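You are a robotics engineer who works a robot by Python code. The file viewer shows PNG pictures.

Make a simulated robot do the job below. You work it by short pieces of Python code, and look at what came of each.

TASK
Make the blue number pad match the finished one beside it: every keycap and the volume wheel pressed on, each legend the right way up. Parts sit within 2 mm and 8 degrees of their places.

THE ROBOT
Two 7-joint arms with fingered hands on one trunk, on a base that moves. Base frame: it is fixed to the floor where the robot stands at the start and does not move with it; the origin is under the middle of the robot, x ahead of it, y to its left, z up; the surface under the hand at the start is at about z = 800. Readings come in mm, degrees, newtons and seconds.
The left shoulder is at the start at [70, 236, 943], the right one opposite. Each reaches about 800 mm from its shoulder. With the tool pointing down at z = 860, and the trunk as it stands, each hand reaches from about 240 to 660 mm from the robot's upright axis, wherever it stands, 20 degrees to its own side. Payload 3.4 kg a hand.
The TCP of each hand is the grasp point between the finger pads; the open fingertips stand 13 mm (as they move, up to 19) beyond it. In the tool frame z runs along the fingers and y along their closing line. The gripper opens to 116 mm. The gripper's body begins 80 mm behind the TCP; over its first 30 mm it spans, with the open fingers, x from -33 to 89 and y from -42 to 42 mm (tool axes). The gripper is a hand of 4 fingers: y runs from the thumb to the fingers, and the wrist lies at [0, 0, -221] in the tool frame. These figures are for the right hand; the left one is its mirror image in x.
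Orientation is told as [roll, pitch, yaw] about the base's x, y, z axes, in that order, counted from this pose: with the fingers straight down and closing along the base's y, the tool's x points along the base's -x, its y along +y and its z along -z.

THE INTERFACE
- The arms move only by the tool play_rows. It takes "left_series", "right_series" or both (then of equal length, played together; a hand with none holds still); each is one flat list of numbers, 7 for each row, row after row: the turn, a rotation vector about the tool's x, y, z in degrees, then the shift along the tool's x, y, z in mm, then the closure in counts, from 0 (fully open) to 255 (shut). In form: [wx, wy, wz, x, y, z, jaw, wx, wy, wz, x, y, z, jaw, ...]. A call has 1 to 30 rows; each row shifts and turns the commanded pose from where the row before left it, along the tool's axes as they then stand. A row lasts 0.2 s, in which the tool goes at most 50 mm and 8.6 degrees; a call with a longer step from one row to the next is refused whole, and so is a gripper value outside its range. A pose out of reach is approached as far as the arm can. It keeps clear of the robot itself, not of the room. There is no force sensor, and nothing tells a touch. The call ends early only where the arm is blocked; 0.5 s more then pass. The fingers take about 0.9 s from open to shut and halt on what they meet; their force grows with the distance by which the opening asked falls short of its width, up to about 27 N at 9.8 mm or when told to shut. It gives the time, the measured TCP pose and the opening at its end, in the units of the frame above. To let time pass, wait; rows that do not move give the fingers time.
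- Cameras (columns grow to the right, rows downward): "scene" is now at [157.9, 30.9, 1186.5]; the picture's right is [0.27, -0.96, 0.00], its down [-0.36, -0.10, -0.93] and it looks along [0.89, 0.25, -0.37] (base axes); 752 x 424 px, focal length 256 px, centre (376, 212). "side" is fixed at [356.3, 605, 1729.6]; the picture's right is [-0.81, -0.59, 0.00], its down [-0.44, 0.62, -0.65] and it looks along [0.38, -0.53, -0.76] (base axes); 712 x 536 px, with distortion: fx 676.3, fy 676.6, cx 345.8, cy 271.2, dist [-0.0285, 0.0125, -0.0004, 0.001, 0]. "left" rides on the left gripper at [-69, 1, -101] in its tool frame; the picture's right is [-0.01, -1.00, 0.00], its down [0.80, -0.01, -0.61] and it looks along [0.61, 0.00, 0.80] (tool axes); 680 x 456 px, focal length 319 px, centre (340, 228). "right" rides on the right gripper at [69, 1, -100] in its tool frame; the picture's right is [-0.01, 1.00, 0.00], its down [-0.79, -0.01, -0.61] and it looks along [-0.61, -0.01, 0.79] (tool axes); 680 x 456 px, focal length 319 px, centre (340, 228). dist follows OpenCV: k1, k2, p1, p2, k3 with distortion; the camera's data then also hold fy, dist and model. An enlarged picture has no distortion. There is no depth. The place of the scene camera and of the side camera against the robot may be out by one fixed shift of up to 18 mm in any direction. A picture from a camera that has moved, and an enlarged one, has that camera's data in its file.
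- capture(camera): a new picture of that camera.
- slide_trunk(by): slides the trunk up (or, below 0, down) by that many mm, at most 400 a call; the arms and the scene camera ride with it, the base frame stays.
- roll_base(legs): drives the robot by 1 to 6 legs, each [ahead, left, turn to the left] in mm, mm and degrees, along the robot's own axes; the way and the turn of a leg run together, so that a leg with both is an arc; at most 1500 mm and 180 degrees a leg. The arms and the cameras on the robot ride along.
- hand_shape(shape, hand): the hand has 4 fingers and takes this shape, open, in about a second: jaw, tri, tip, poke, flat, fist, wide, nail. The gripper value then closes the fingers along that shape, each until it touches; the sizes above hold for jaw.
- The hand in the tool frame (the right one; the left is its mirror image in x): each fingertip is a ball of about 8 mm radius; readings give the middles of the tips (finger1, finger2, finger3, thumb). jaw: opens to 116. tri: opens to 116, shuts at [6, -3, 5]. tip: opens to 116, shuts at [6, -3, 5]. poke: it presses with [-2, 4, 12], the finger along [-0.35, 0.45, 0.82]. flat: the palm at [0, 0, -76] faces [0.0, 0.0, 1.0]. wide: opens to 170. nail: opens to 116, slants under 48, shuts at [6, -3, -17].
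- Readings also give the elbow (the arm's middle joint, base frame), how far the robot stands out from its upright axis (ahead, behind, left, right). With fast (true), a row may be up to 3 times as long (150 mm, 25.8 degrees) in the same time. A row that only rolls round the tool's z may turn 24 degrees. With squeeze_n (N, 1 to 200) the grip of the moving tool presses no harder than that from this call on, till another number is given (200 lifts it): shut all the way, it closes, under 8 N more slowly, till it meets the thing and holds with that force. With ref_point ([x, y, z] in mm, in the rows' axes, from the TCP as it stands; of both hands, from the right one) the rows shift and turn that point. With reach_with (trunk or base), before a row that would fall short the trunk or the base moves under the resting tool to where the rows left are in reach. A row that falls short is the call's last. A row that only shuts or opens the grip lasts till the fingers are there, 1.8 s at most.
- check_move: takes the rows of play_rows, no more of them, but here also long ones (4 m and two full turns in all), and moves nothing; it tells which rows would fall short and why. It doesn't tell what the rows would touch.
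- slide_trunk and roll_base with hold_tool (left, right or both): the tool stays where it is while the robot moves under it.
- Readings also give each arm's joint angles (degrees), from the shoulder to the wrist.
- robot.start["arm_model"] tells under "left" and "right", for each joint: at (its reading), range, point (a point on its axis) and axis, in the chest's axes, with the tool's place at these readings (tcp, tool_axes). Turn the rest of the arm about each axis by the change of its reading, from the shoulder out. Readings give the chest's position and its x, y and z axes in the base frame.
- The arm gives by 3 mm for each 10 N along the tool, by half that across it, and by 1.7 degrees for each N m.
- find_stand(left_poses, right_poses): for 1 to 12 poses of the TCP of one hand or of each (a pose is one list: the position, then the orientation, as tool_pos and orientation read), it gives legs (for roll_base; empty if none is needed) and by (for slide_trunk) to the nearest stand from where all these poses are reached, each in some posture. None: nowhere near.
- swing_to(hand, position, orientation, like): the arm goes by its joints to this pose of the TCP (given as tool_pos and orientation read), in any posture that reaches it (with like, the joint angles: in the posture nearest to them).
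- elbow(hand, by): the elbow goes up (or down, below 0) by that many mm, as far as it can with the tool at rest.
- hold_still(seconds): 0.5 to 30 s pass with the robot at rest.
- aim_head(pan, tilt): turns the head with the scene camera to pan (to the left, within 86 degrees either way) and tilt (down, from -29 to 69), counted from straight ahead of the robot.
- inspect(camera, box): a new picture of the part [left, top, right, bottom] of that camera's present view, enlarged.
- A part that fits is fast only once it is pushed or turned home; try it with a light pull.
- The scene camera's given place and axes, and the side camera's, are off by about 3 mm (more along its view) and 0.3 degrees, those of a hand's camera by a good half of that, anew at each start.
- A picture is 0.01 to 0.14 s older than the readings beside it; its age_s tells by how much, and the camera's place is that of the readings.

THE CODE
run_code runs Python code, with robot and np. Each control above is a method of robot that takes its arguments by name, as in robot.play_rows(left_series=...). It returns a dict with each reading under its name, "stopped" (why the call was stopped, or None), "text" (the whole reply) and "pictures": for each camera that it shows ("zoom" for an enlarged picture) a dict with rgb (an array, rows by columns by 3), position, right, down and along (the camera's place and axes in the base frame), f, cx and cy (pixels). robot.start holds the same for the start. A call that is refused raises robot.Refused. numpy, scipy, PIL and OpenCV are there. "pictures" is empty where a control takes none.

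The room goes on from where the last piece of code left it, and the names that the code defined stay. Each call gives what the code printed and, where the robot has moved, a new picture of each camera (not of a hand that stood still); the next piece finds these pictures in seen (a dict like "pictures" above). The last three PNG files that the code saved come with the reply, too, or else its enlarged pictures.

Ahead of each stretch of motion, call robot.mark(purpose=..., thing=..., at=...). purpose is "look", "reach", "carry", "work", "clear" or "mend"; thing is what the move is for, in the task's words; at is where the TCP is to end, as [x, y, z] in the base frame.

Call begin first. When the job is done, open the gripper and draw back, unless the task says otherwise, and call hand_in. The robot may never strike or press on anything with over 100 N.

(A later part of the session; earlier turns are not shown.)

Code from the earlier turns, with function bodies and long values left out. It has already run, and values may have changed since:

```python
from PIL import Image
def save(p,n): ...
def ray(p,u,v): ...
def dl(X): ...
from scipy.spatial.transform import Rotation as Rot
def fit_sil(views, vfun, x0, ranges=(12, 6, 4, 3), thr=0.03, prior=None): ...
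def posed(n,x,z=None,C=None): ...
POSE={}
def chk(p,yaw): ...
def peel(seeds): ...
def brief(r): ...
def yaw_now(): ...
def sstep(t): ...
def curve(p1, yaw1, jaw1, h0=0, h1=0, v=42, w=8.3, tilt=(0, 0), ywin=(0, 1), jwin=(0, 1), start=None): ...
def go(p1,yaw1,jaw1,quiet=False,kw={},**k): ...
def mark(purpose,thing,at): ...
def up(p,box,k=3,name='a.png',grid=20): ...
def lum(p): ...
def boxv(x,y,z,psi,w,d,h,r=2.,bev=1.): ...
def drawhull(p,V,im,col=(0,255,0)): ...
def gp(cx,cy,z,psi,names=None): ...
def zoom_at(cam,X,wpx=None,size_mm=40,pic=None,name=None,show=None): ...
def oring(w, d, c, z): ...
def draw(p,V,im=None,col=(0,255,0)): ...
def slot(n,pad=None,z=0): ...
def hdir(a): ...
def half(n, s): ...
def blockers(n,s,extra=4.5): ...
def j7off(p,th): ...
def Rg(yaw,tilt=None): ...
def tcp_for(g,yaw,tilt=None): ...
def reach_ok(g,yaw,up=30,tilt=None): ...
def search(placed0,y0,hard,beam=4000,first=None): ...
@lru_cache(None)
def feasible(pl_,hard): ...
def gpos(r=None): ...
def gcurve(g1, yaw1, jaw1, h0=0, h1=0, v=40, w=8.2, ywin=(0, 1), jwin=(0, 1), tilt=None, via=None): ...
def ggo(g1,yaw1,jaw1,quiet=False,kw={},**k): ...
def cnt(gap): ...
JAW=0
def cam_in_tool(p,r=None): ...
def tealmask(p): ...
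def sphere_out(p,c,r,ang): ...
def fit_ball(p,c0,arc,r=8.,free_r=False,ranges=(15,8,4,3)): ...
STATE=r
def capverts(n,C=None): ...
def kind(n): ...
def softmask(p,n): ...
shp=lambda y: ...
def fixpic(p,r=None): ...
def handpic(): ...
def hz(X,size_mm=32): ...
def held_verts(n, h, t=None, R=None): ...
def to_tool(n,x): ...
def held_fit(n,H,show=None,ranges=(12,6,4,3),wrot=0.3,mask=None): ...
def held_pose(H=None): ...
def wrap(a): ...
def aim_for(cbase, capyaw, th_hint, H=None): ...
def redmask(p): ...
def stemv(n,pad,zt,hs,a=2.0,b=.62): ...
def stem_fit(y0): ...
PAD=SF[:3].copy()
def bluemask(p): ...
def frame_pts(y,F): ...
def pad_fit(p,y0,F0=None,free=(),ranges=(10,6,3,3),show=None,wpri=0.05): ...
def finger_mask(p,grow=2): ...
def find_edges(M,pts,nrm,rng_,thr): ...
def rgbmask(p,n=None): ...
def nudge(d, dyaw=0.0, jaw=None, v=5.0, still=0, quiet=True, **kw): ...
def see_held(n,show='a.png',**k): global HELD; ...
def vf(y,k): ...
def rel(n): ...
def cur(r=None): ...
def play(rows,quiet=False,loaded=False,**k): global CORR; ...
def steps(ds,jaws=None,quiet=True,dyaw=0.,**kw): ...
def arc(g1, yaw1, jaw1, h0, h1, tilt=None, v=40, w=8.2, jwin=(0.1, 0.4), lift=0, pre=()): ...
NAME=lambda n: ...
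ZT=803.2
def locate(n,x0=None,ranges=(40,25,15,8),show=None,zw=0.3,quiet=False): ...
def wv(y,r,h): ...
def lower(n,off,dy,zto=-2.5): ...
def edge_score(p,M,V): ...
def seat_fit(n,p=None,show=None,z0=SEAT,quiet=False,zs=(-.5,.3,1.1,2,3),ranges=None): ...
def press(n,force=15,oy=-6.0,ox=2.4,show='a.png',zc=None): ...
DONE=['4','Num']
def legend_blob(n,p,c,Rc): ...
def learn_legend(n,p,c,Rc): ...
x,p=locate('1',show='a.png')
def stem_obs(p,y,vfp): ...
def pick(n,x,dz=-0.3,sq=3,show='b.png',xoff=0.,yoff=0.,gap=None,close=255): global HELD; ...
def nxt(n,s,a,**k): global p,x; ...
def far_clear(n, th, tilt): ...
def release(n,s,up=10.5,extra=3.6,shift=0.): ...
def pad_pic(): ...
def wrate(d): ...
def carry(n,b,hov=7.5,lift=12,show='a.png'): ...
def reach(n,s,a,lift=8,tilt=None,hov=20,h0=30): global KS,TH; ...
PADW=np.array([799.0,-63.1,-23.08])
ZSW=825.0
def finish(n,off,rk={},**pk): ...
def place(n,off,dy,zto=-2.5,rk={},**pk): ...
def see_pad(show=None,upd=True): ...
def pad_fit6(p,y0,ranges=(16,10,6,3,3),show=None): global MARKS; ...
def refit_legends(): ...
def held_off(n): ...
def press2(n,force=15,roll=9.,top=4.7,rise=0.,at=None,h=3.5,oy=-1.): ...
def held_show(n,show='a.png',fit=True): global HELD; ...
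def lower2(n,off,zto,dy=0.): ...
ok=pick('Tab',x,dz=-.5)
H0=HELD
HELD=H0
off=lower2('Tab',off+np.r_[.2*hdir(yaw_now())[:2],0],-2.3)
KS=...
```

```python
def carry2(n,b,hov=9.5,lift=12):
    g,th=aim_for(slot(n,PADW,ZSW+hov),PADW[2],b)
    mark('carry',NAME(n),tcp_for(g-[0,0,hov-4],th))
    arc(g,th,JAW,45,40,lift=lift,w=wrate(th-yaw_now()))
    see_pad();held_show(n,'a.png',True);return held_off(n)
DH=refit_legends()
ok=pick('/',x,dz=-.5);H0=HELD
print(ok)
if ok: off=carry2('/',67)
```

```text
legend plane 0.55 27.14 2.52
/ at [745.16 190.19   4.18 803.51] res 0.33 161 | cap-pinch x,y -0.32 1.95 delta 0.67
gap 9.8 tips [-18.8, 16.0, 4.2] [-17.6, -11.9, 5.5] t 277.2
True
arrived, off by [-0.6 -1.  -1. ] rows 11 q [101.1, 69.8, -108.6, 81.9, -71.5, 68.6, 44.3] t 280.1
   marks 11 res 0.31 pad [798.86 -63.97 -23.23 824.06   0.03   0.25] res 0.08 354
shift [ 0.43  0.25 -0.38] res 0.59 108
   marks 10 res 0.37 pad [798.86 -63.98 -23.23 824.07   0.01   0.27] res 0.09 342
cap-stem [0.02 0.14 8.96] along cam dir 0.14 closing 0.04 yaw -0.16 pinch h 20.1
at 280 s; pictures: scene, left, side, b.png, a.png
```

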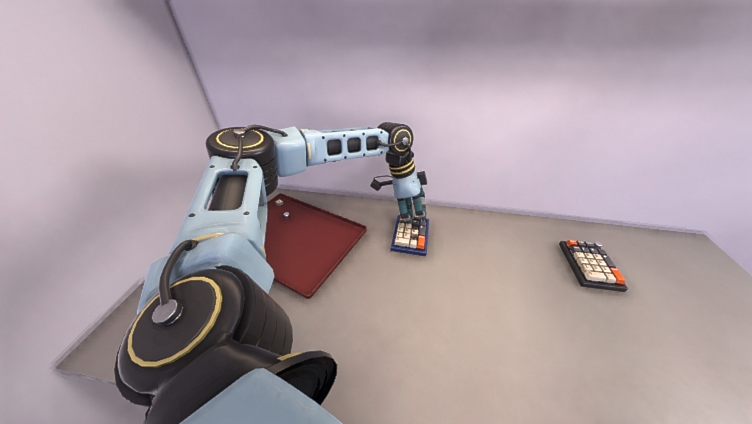

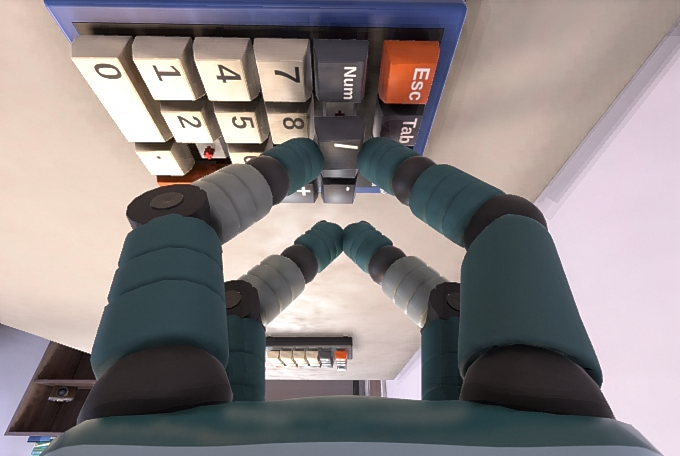

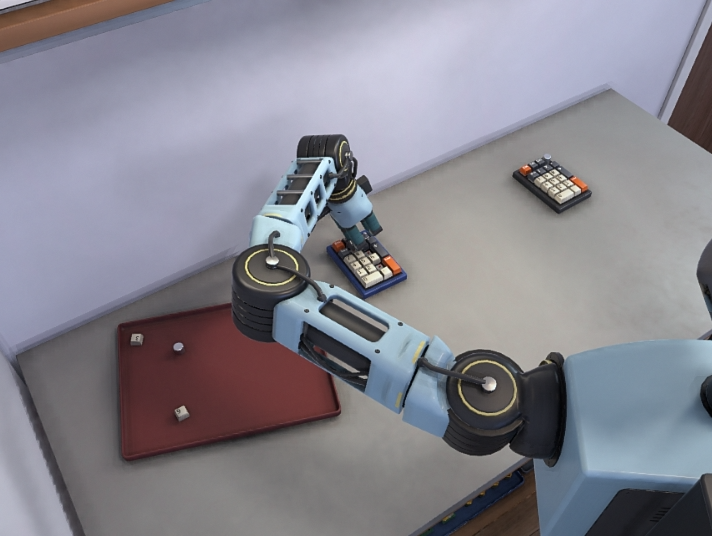

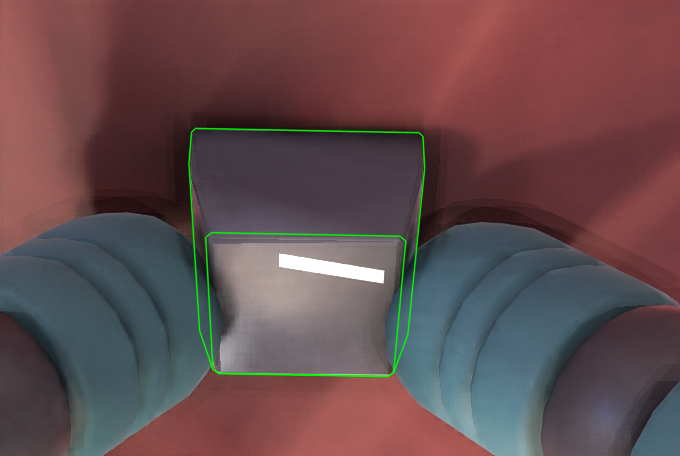

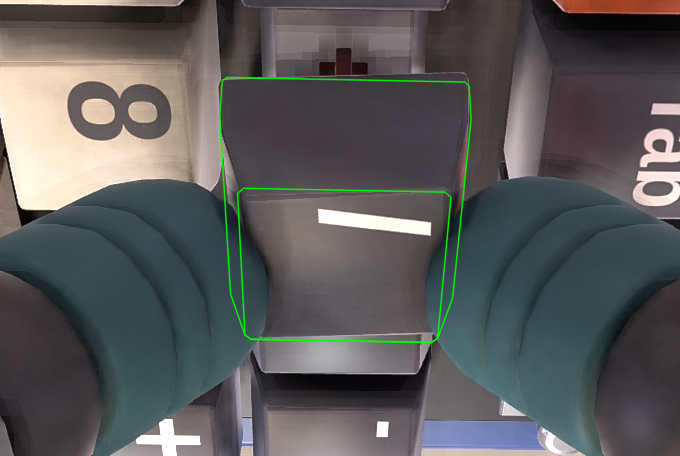

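```python
def held_show(n,show='a.png',fit=True,ranges=(9,6,4,3),wt=1.2):
    global HELD
    t,R=cur();c,yw,Rc=held_pose();V0=capverts(n);p=hz(c+Rc@[0,0,5],34);V=V0@Rc.T+c
    if fit: # shift across the line of sight, turn about the upright; leaning is held back
        m0=c+Rc@[0,0,8];v=m0-p['position'];v/=np.linalg.norm(v);Rr=lambda y:Rot.from_rotvec(np.radians(y[3:])).as_matrix()
        vf=lambda y,k:(V-m0)@Rr(y).T+m0+y[:3]
        y,e,m=fit_sil([(p,rgbmask(p))],vf,np.zeros(6),ranges=ranges,prior=lambda y:np.r_[(y[:3]@v)*30,y[3:5]*wt*3,y[5]*.1])
        print('shift',y[:3].round(2),'rot',y[3:].round(1),'res',round(e,2),m);V=vf(y,0)
        HELD=(R.T@((c-m0)@Rr(y).T+m0+y[:3]-t),R.T@Rr(y)@Rc)
    Image.fromarray(draw(p,V)).save(show)
held_show('/','a.png',True);off=held_off('/');dy=wrap(held_pose()[1]-PAD[2])
```

```text
shift [ 0.27 -0.35 -0.68] rot [2.6 1.1 2. ] res 0.47 168
   marks 10 res 0.32 pad [798.85 -63.97 -23.22 824.08   0.02   0.26] res 0.09 344
cap-stem [0.15 0.15 8.27] along cam dir 0.2 closing -0.08 yaw 1.89 pinch h 20.08
at 280 s; pictures: a.png
```

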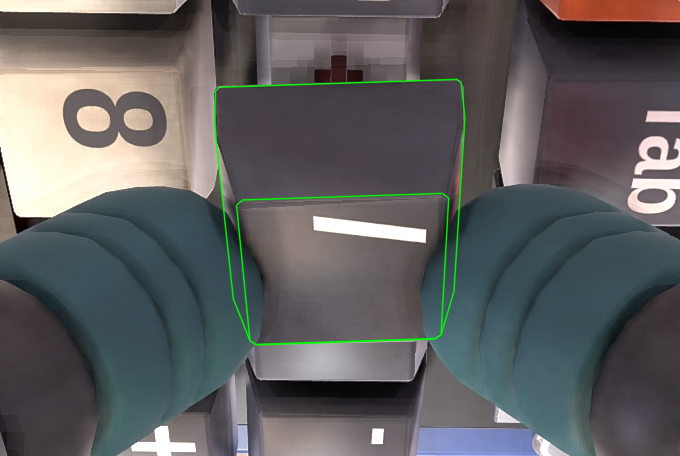

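```python
dz=16.1-rel('/')[2]
steps([[-off[0],-off[1],dz*.5],[0,0,dz*.5]],dyaw=-1.8,loaded=True)
see_pad();held_show('/','a.png',True,ranges=(6,4,3));off=held_off('/')
```

```text
marks 10 res 0.37 pad [798.3  -64.16 -23.06 825.38   0.     0.07] res 0.1 353
shift [0.11 0.48 0.67] rot [ 0.1 -0.7  0.2] res 0.33 169
   marks 10 res 0.36 pad [798.31 -64.16 -23.07 825.37  -0.     0.08] res 0.1 357
cap-stem [0.34 0.12 4.78] along cam dir 0.25 closing -0.26 yaw 0.52 pinch h 15.92
at 281 s; pictures: scene, left, side, a.png
```

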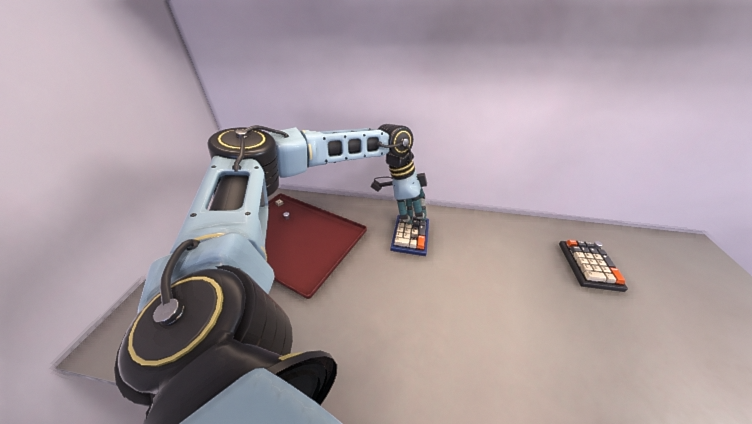

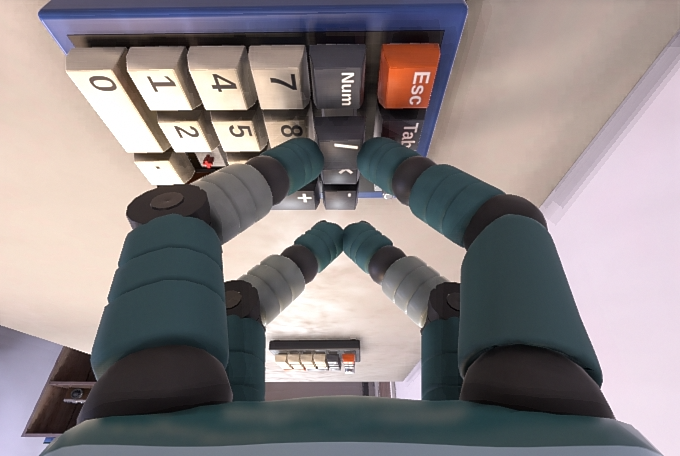

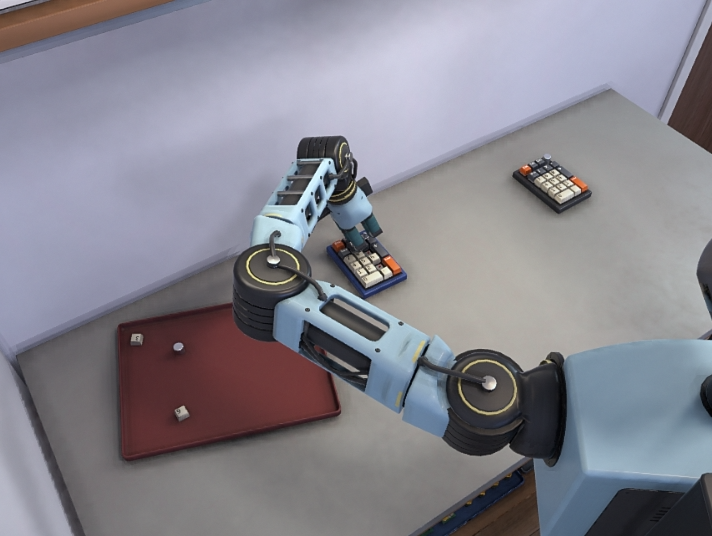

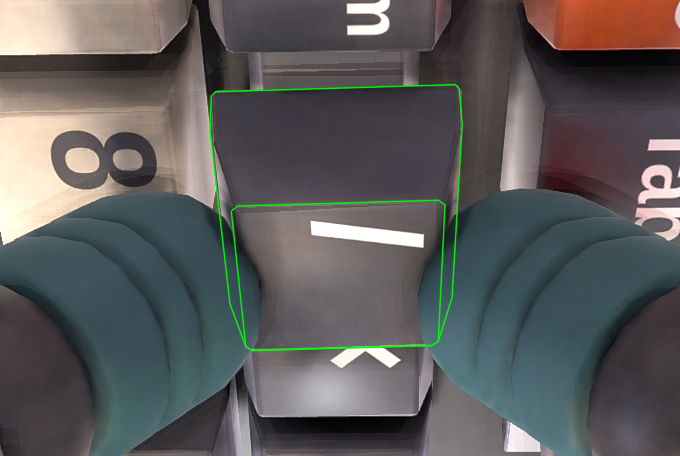

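```python
y=release('/',KS,up=3.5)
if abs(y[2])<1.0 and np.linalg.norm(y[:2])<.9 and abs(y[3])<3:
    press('/',show=None);DONE.append('/')
    KS=90;print(far_clear('9',68,17))
    TILT=17.;nxt('9',90,68)
else: print('check seat')
```

```text
marks 12 res 0.31 pad [799.31 -63.41 -23.03 826.4    0.02   0.03] res 0.1 363
/ seat: xy [-0.19 -0.55] z-stem top -6.1 yaw -0.6 res 0.24 198
   marks 11 res 0.36 pad [799.4  -64.01 -23.14 825.12   0.03   0.11] res 0.11 347
pressed: pinch [ 3.24 -5.31 14.98] force about 15 tips [-18.5, 6.4, 3.7] [-18.4, -6.3, 4.1] t 284.0
None
arrived, off by [-0.1 -0.5 -0.5] rows 15 q [105.2, 128.3, -98.8, 88.6, -82.4, 93.1, -1.0] t 287.5
9 at [855.12 352.97 -21.6  802.97] res 0.39 234 | cap-pinch x,y 0.6 0.71 delta 20.26
   legend 9 (array([-2.44,  2.13, 10.08]), np.float64(24.96))
at 288 s; pictures: scene, left, side, b.png, c.png
```

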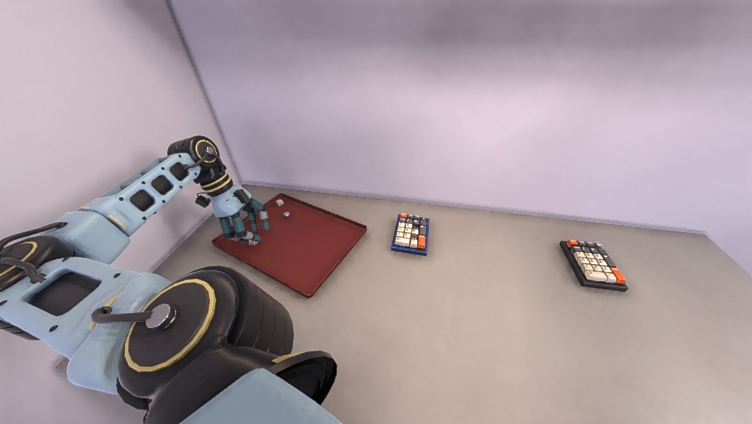

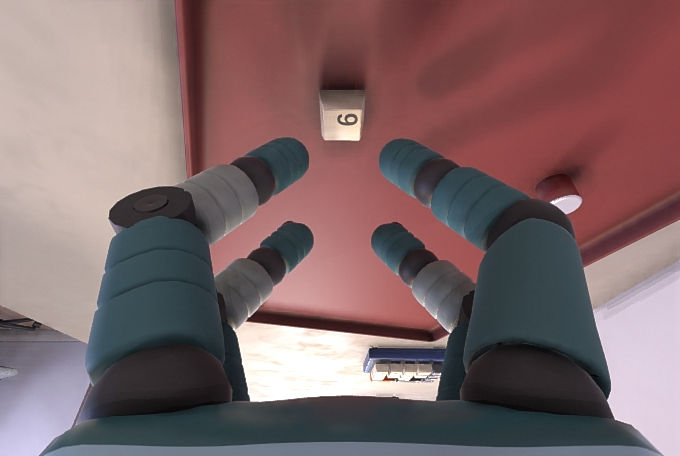

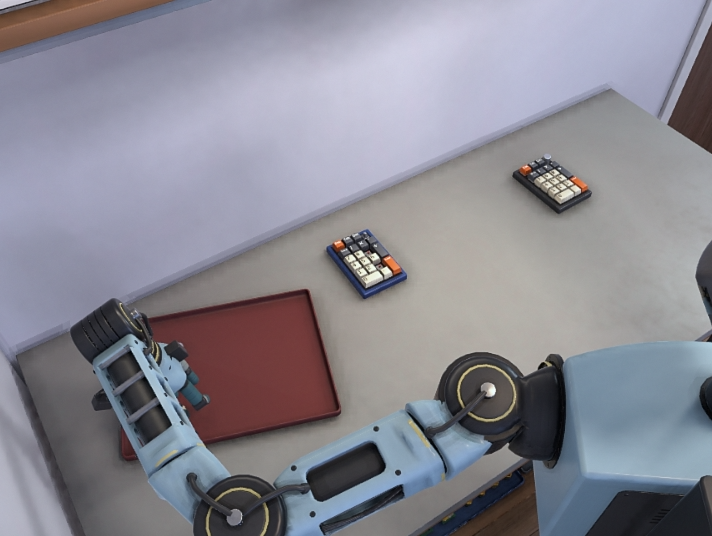

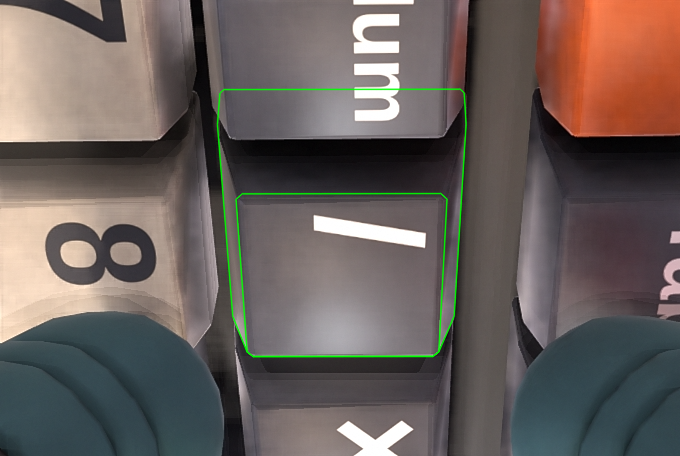

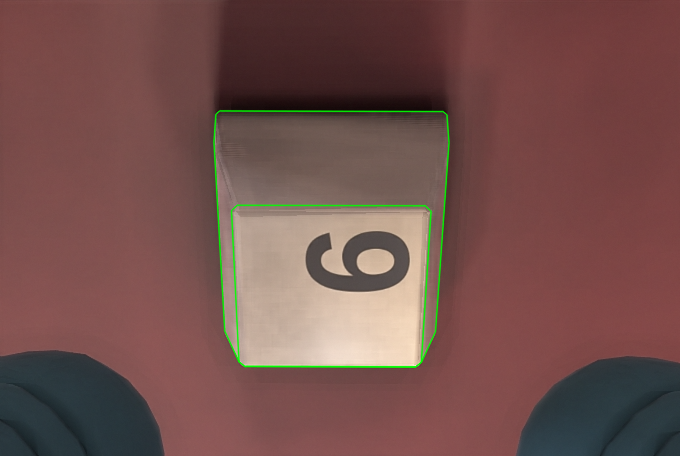

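```python
WP=[hz(np.array([942,272,ZT+8]),40)];save(WP[0],'c.png')
DH=refit_legends()
ok=pick('9',x,dz=-.5);H0=HELD
print(ok)
if ok: off=carry2('9',67)
```

```text
legend plane 0.55 27.14 2.52
9 at [854.66 355.06 -21.75 803.6 ] res 0.23 171 | cap-pinch x,y -0.34 1.34 delta 0.29
gap 12.2 tips [-19.1, 16.0, 5.6] [-18.9, -12.9, 3.9] t 289.4
True
arrived, off by [-0.5  0.1 -0.1] rows 15 q [100.2, 68.7, -107.2, 86.5, -75.1, 69.1, 51.1] t 292.9
   marks 9 res 0.38 pad [798.55 -63.55 -22.98 825.24   0.04   0.09] res 0.15 149
shift [-0.24  0.37 -0.23] rot [-0.   3.1 -5.8] res 0.94 63
   marks 9 res 0.56 pad [798.27 -63.38 -23.04 825.2    0.08   0.04] res 0.21 148
cap-stem [-0.61  0.31  8.95] along cam dir 0.05 closing 0.69 yaw -5.52 pinch h 19.54
at 296 s; pictures: scene, left, side, c.png, b.png, a.png
```

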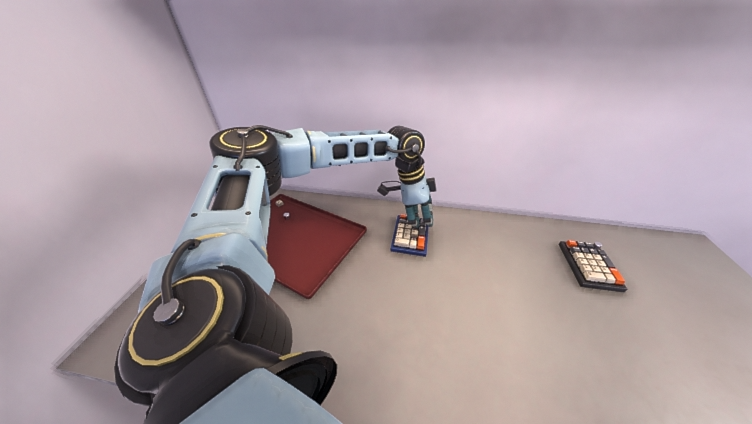

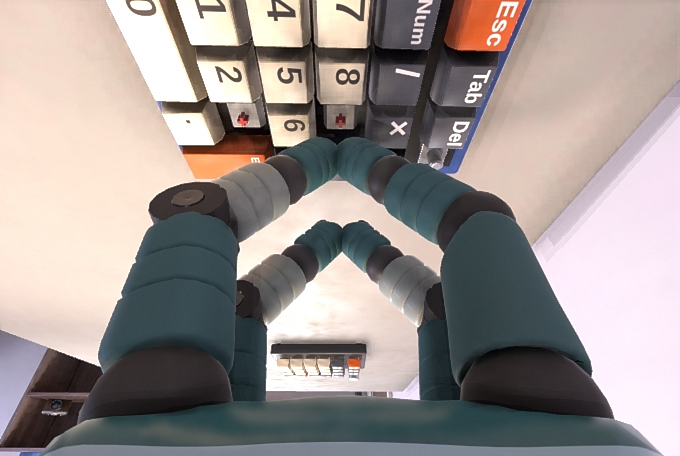

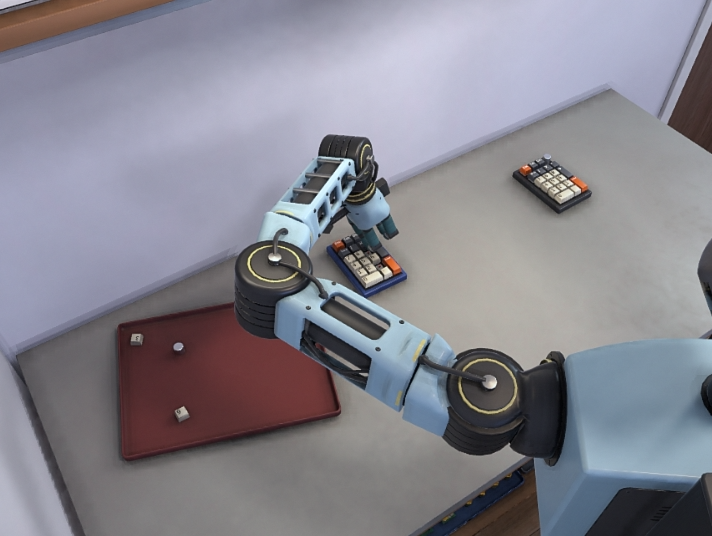

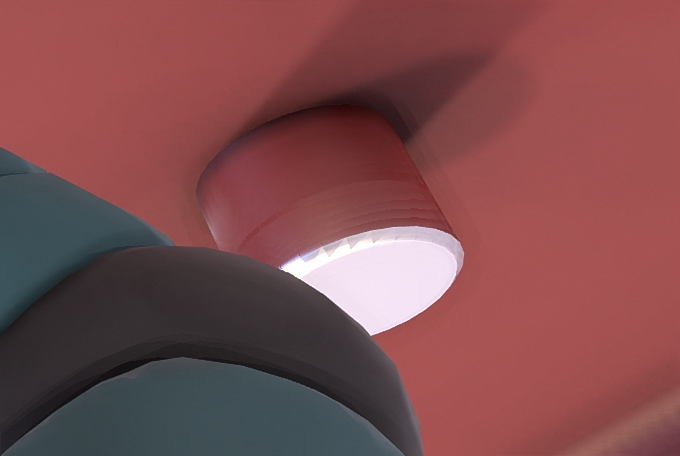

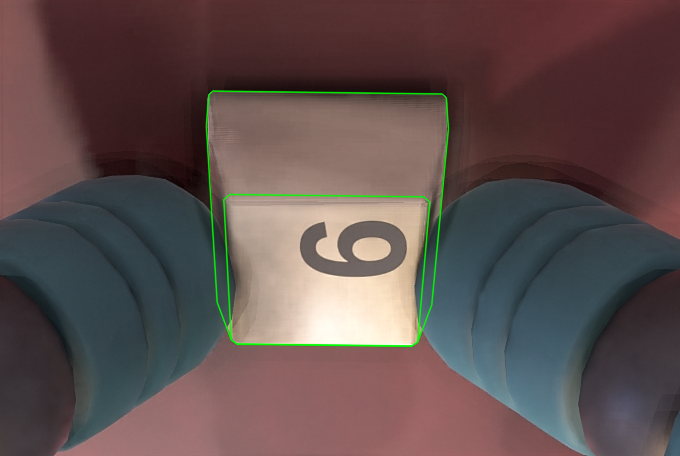

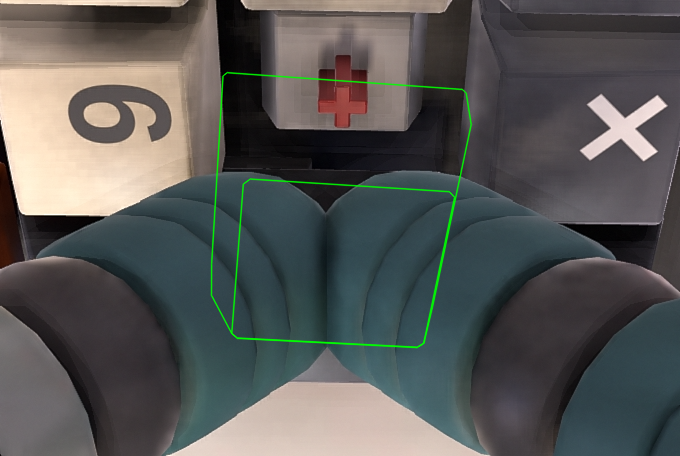

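```python
_mark=mark
def mark(purpose,thing,at): return _mark('mend' if MEND else purpose,thing,at)
MEND=True
KS=90;TH=68+wrap(POSE['9'][2]+90-68);g=np.r_[854.7,354.5,ZT+10.6];POSE['9'][:2]=g[:2]
mark('reach',NAME('9'),tcp_for(g,TH))
arc(g+[0,0,20],TH,cnt(2*half('9',90)+9),30,30,lift=0,jwin=(.15,.4),w=wrate(TH-yaw_now()))
x,p=locate('9',show='c.png');POSE['9']=x[:3].copy()
```

```text
arrived, off by [ 0.7  1.  -1.1] rows 13 q [106.6, 128.8, -99.6, 88.7, -83.5, 93.3, -0.7] t 299.2
9 at [854.36 354.72 -21.77 802.55] res 0.39 236 | cap-pinch x,y 1.15 0.68 delta 20.04
at 299 s; pictures: scene, left, side, c.png
```

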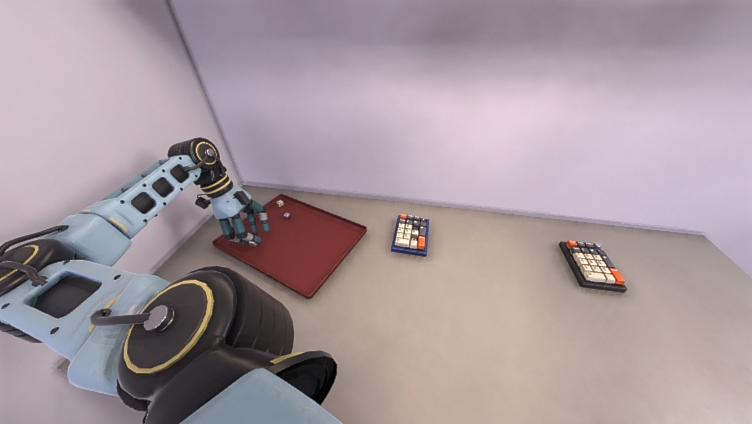

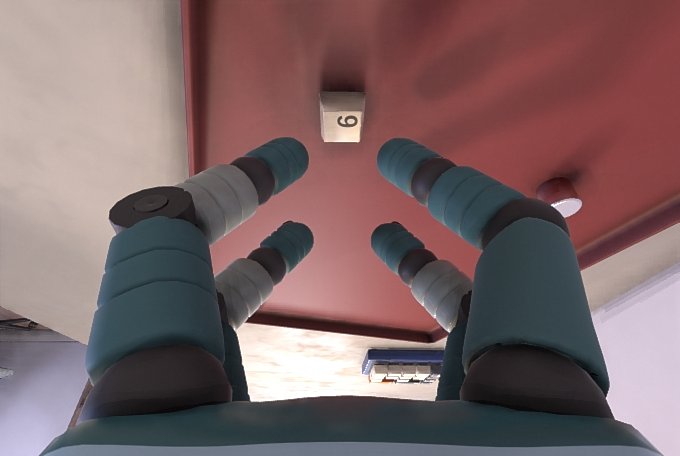

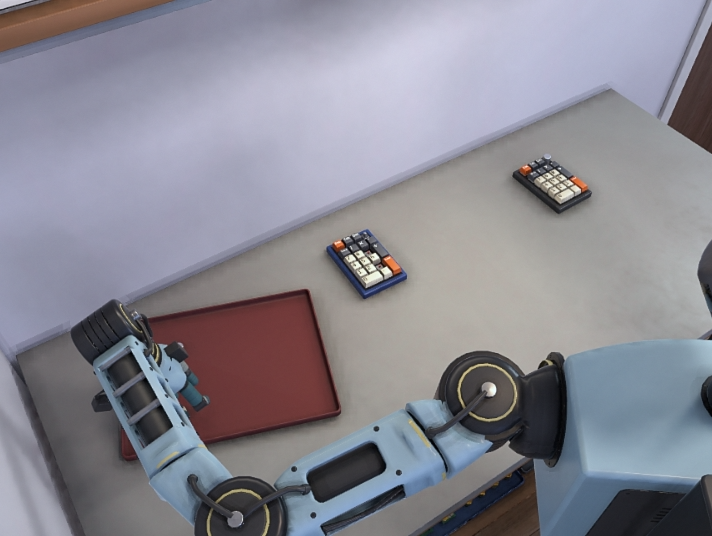

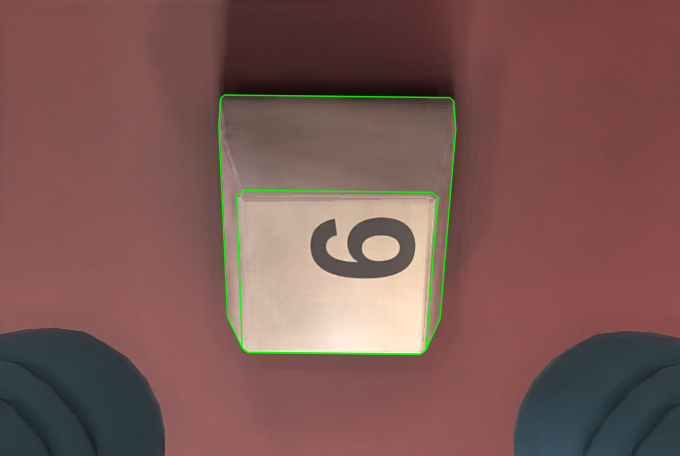

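```python
ok=pick('9',x,dz=.1);print(ok)
```

```text
9 at [852.97 354.82 -21.93 803.55] res 0.24 171 | cap-pinch x,y -0.25 1.53 delta 0.81
gap 5.5 tips [-18.4, 15.8, 4.8] [-19.4, -12.6, 5.1] t 301.6
True
at 302 s; pictures: scene, left, side, b.png
```

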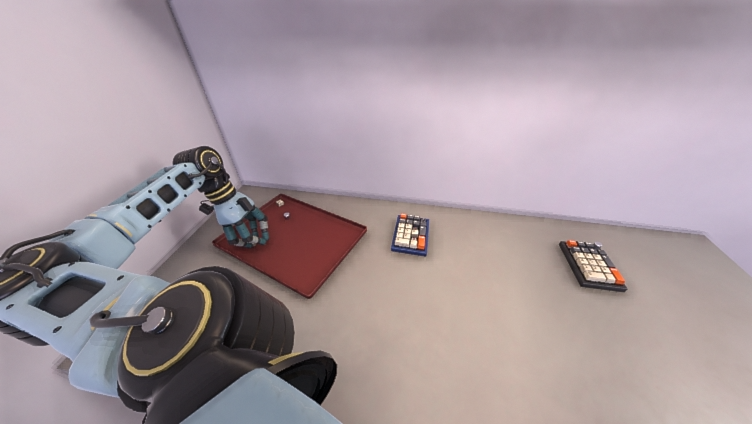

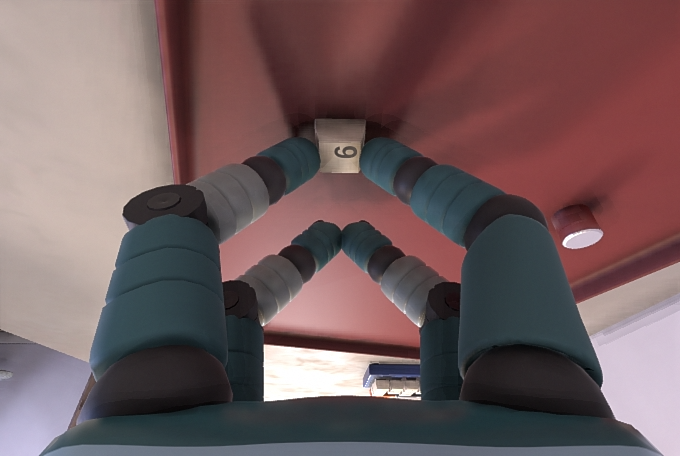

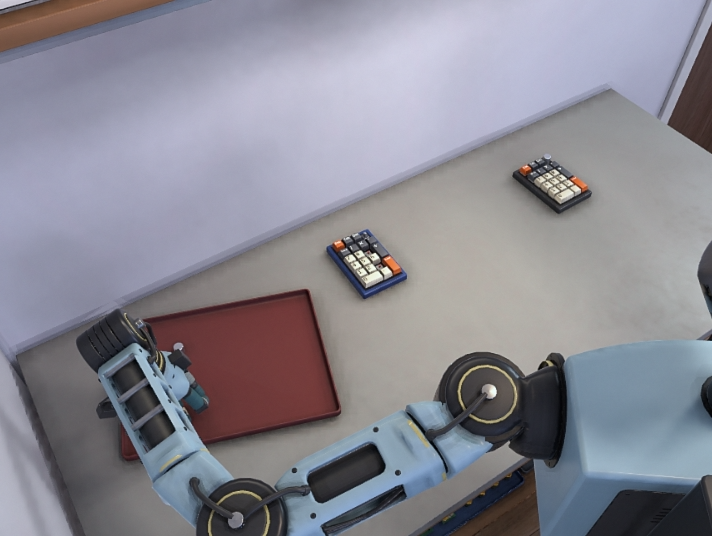

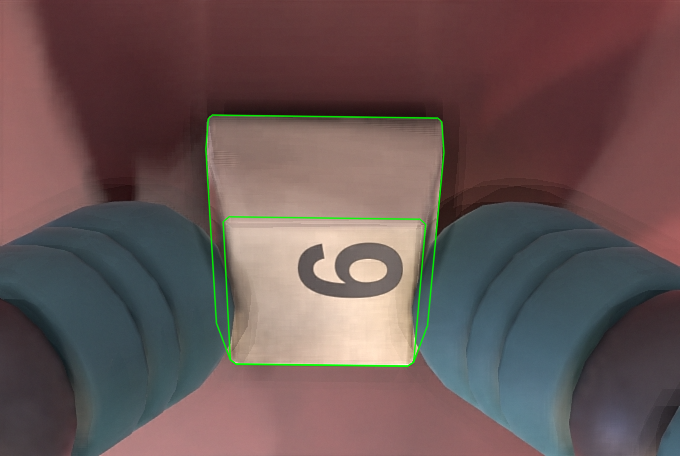

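```python
def padgap(n,x):
    p=hz(posed(n,x,z=x[3]).mean(0),36);fm=finger_mask(p,0);best=999
    for r in range(230,400,2):
        l=np.where(fm[r,:330])[0];q=np.where(fm[r,330:])[0]
        if len(l) and len(q): best=min(best,330+q[0]-l[-1])
    return best
print('before',padgap('9',x))
steps([[0,0,.7],[0,0,0],[0,0,0]],jaws=[255]*3,loaded=True,squeeze_n=4)
x2,p=locate('9',x,ranges=(25,15,8),show='b.png',zw=.1);HELD=to_tool('9',x2)
print('after',padgap('9',x),STATE['left_finger_gap'],STATE['left_fingertips'])
```

```text
before 182
9 at [853.01 354.92 -21.75 803.56] res 0.21 157 | cap-pinch x,y -0.28 1.72 delta 0.91
after 153 6.0 [[-19.3, 14.7, 4.4], [18.6, 6.9, 2.9], [19.4, -5.5, 4.5], [-19.2, -11.6, 5.6]]
at 303 s; pictures: scene, side, b.png
```

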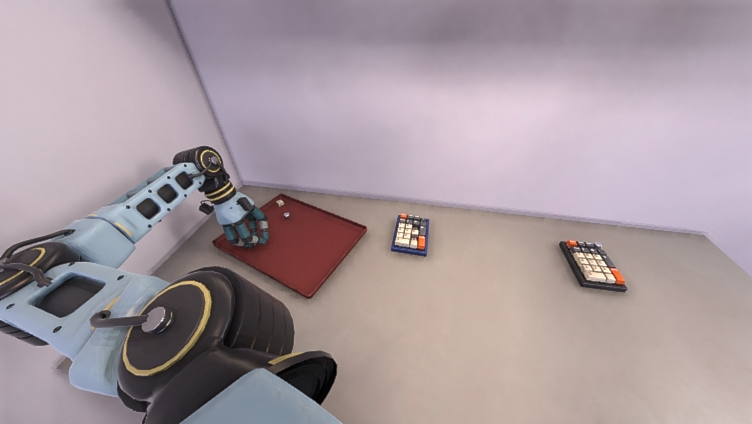

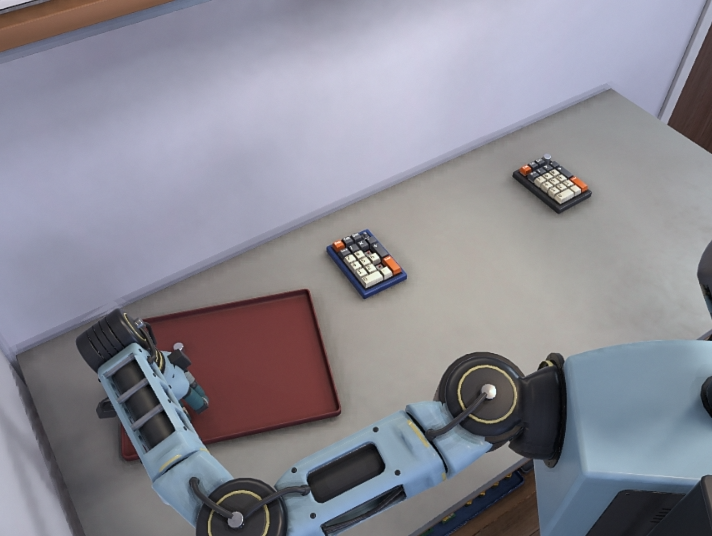

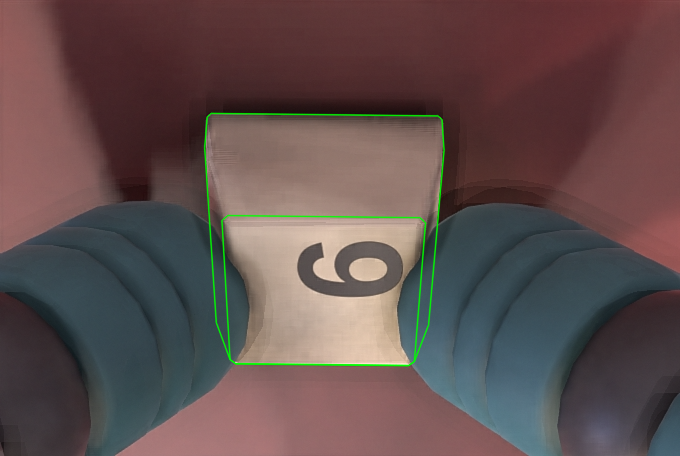

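```python
WP.append(hz(np.array([942,272,ZT+8]),40));save(WP[-1],'c.png')
MEND=False;H0=HELD
off=carry2('9',67)
```

```text
arrived, off by [-1.4 -0.1  1.6] rows 15 q [99.8, 69.0, -105.9, 86.6, -75.3, 69.9, 50.9] t 306.1
   marks 8 res 0.32 pad [797.84 -63.67 -23.05 824.67   0.03  -0.04] res 0.11 133
shift [ 0.27  0.07 -0.15] rot [-0.9  0.1  0.3] res 0.17 166
   marks 8 res 0.3 pad [797.86 -63.65 -23.06 824.73  -0.05   0.05] res 0.1 133
cap-stem [-0.24 -0.05 11.22] along cam dir -0.14 closing 0.2 yaw 0.37 pinch h 22.35
at 306 s; pictures: scene, left, side, c.png, a.png
```

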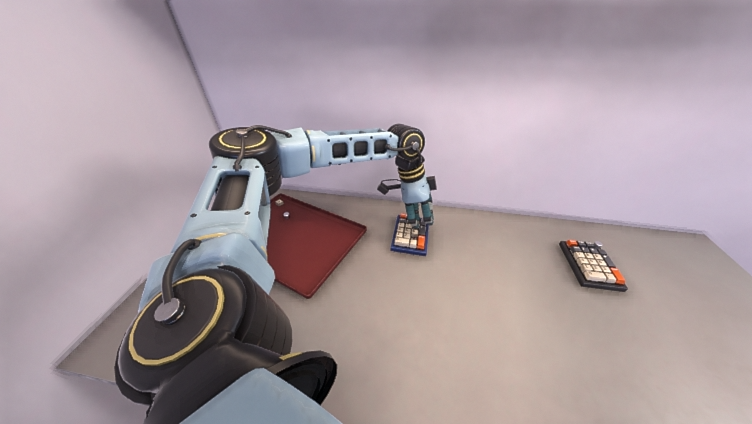

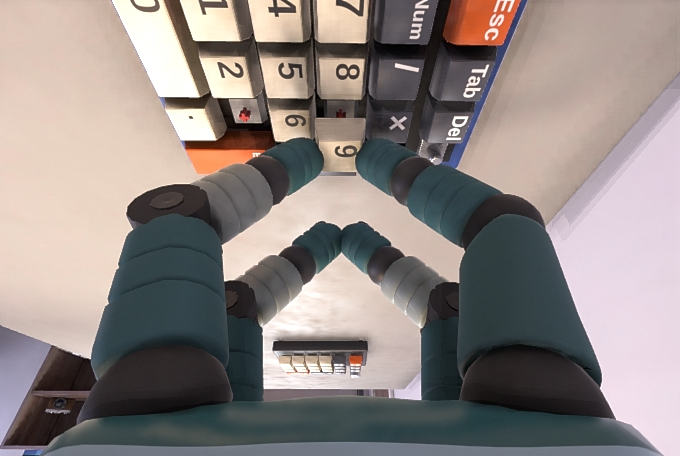

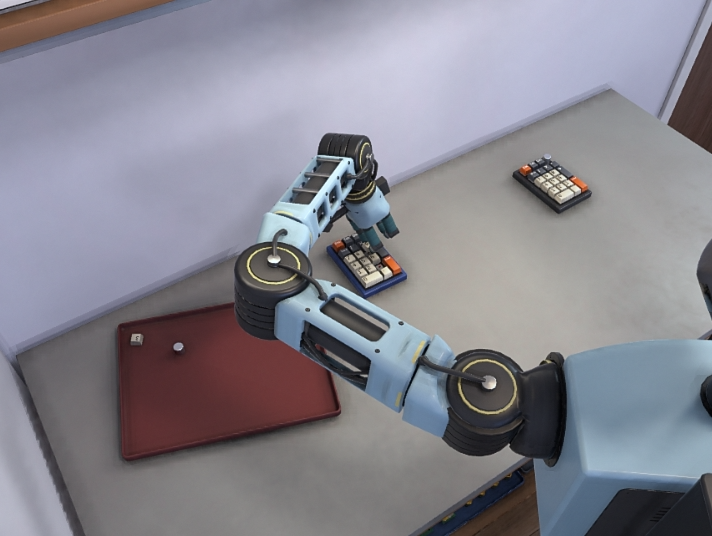

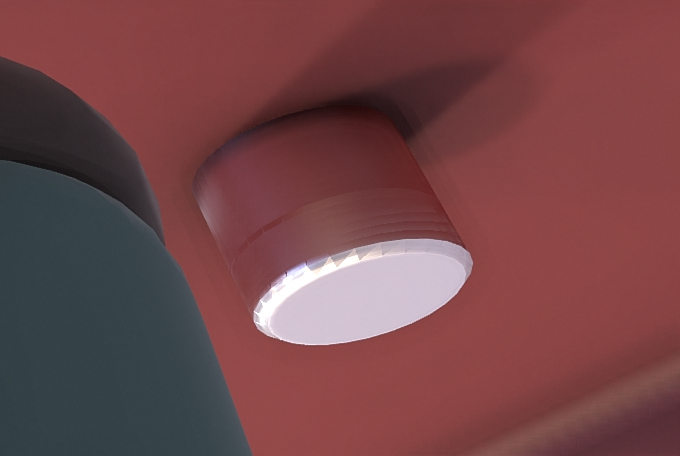

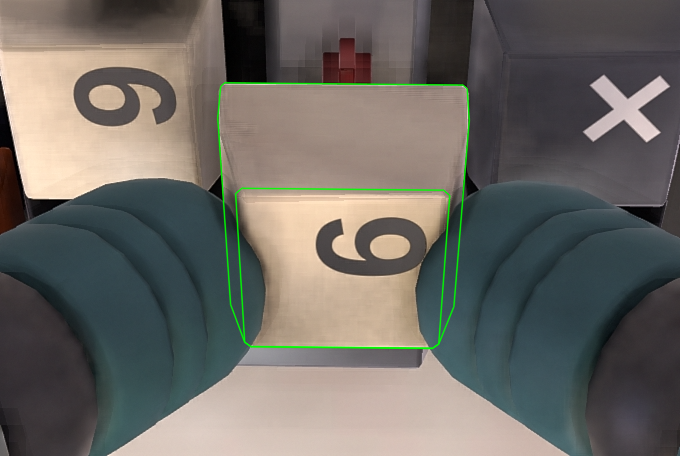

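```python
dz=16.1-rel('9')[2]
steps([[-off[0],-off[1],dz*.6],[0,0,dz*.4]],loaded=True)
see_pad();held_show('9','a.png',False);off=held_off('9')
```

```text
marks 8 res 0.41 pad [799.19 -64.34 -23.08 826.54   0.05  -0.06] res 0.1 185
   marks 8 res 0.4 pad [799.18 -64.31 -23.08 826.57   0.05  -0.07] res 0.11 186
cap-stem [ 0.67 -0.65  4.47] along cam dir -0.33 closing -0.87 yaw 0.38 pinch h 15.61
at 307 s; pictures: scene, left, side, a.png
```

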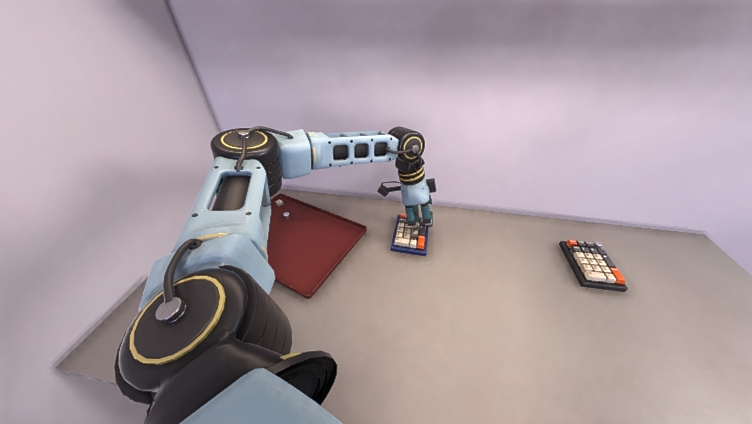

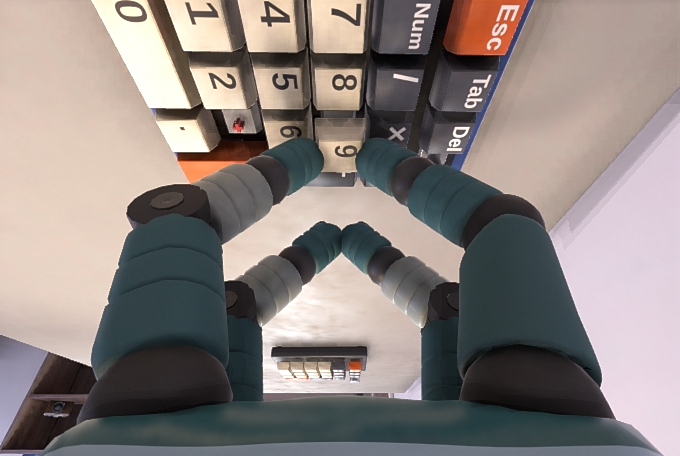

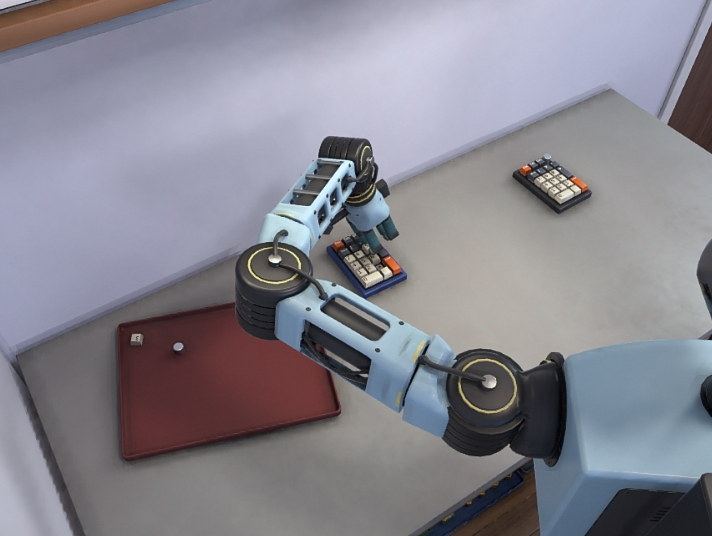

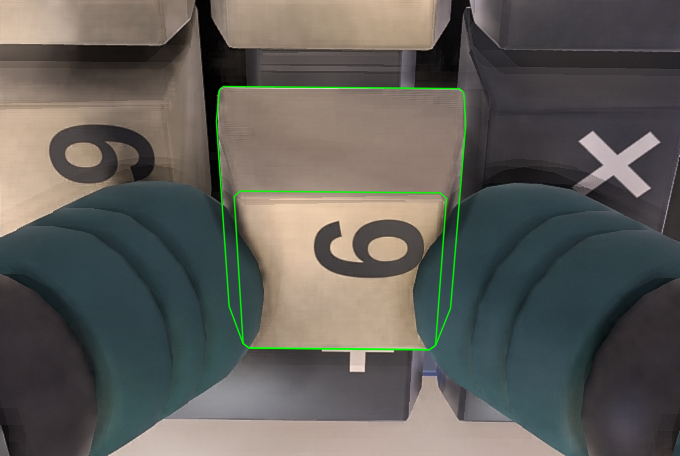

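```python
steps([[-off[0],-off[1],.6]],loaded=True)
off=held_off('9')
if np.linalg.norm(off[:2])<.55: y=release('9',KS,up=3.)
```

```text
marks 11 res 0.34 pad [798.21 -63.23 -23.05 826.37   0.1   -0.01] res 0.19 157
cap-stem [-0.16  0.46  4.56] along cam dir 0.36 closing 0.33 yaw 0.35 pinch h 15.7
   marks 8 res 0.26 pad [798.77 -63.06 -23.03 825.69   0.05  -0.14] res 0.17 129
9 seat: xy [-0.55 -0.97] z-stem top -7.02 yaw -0.2 res 0.24 188
at 309 s; pictures: scene, left, side, b.png
```

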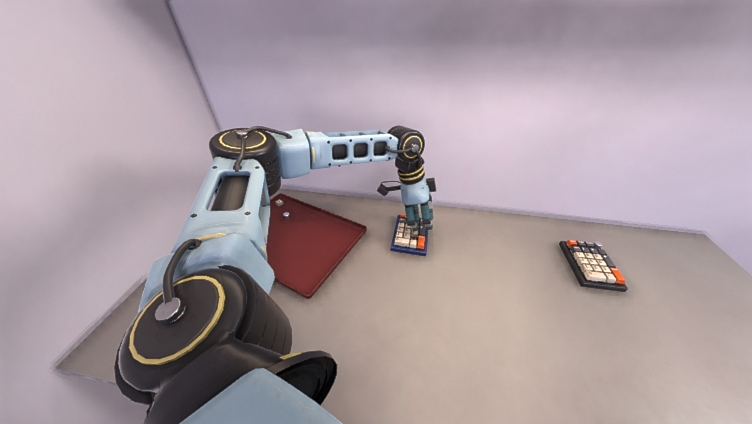

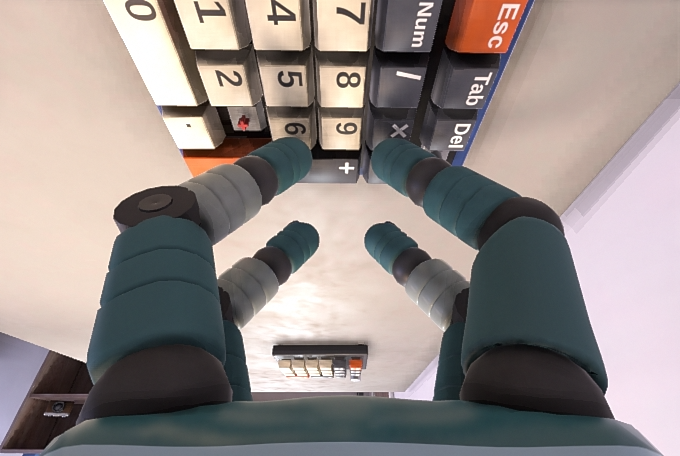

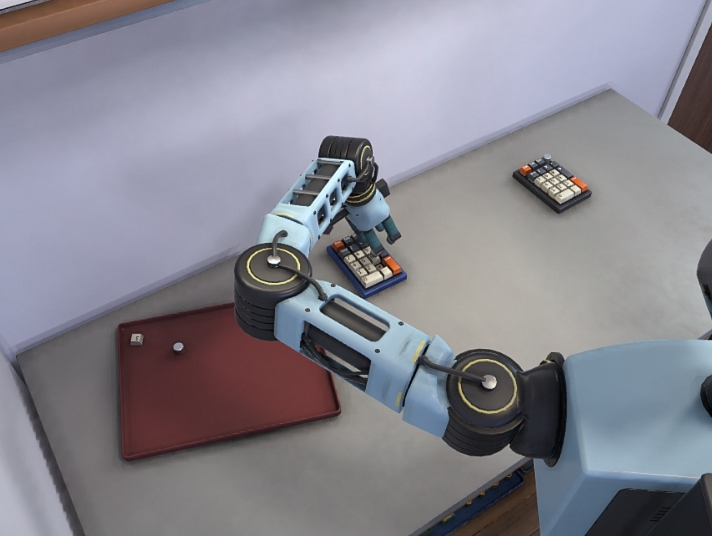

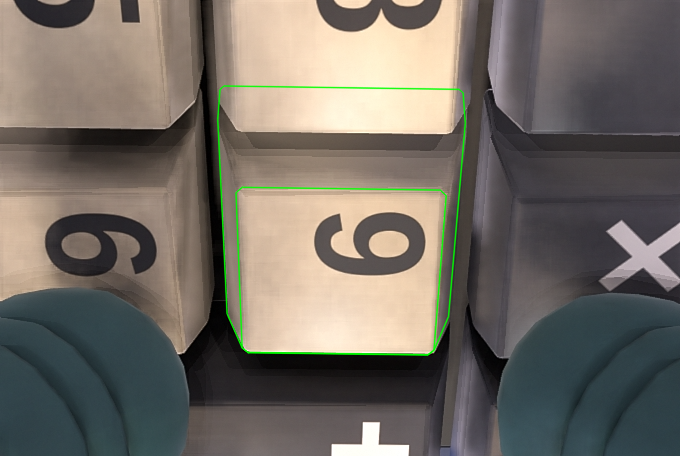

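```python
press2('9');DONE.append('9')
ps=robot.capture(camera='side')['pictures']['side']
def onz(p,u,v,z):
    a,d=ray(p,u,v);return a+d*(z-a[2])/d[2]
C=[onz(ps,u,v,ZT+10) for u,v in [(118,323),(308,290),(340,413),(123,459)]];c3=onz(ps,136.5,338,ZT+10);print(np.round(C),c3.round(),POSE['3'],POSE['wheel'])
for i in (0,3):
    a,b=C[i],C[(i+1)%4];e=(b-a)/np.linalg.norm(b-a);nrm=np.array([-e[1],e[0],0]);nrm*=np.sign((c3-a)@nrm)
    print('rim dist: cap',round((c3-a)@nrm,1),'far pair',[round((c3-hdir(127)*38+s*hdir(217)*14-a)@nrm,1) for s in(-1,1)],'near pair',[round((c3+s*hdir(217)*20-a)@nrm,1) for s in(-1,1)])
r=robot.inspect(camera='side',box=[110,310,200,377]);save(r['pictures']['zoom'],'a.png')
```

```text
marks 9 res 0.34 pad [798.88 -63.6  -23.12 824.48   0.07   0.13] res 0.17 144
9 pressed: nail-centre cam dir -0.96 closing 0.01 z 0.29 force about 16 tips [-18.5, 6.1, 4.5] [-18.4, -5.9, 4.8] t 310.7
[[1059.  284.  813.]
 [ 844.   41.  813.]
 [ 658.  202.  813.]
 [ 868.  445.  813.]] [1011.  287.  813.] [1014.7356589   299.34501638 -142.66842842] [942. 272.   0.]
rim dist: cap 37.9 far pair [np.float64(-2.1), np.float64(3.5)] near pair [np.float64(33.9), np.float64(41.9)]
rim dist: cap 28.7 far pair [np.float64(23.4), np.float64(50.7)] near pair [np.float64(9.2), np.float64(48.2)]
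at 311 s; pictures: scene, left, side, a.png
```

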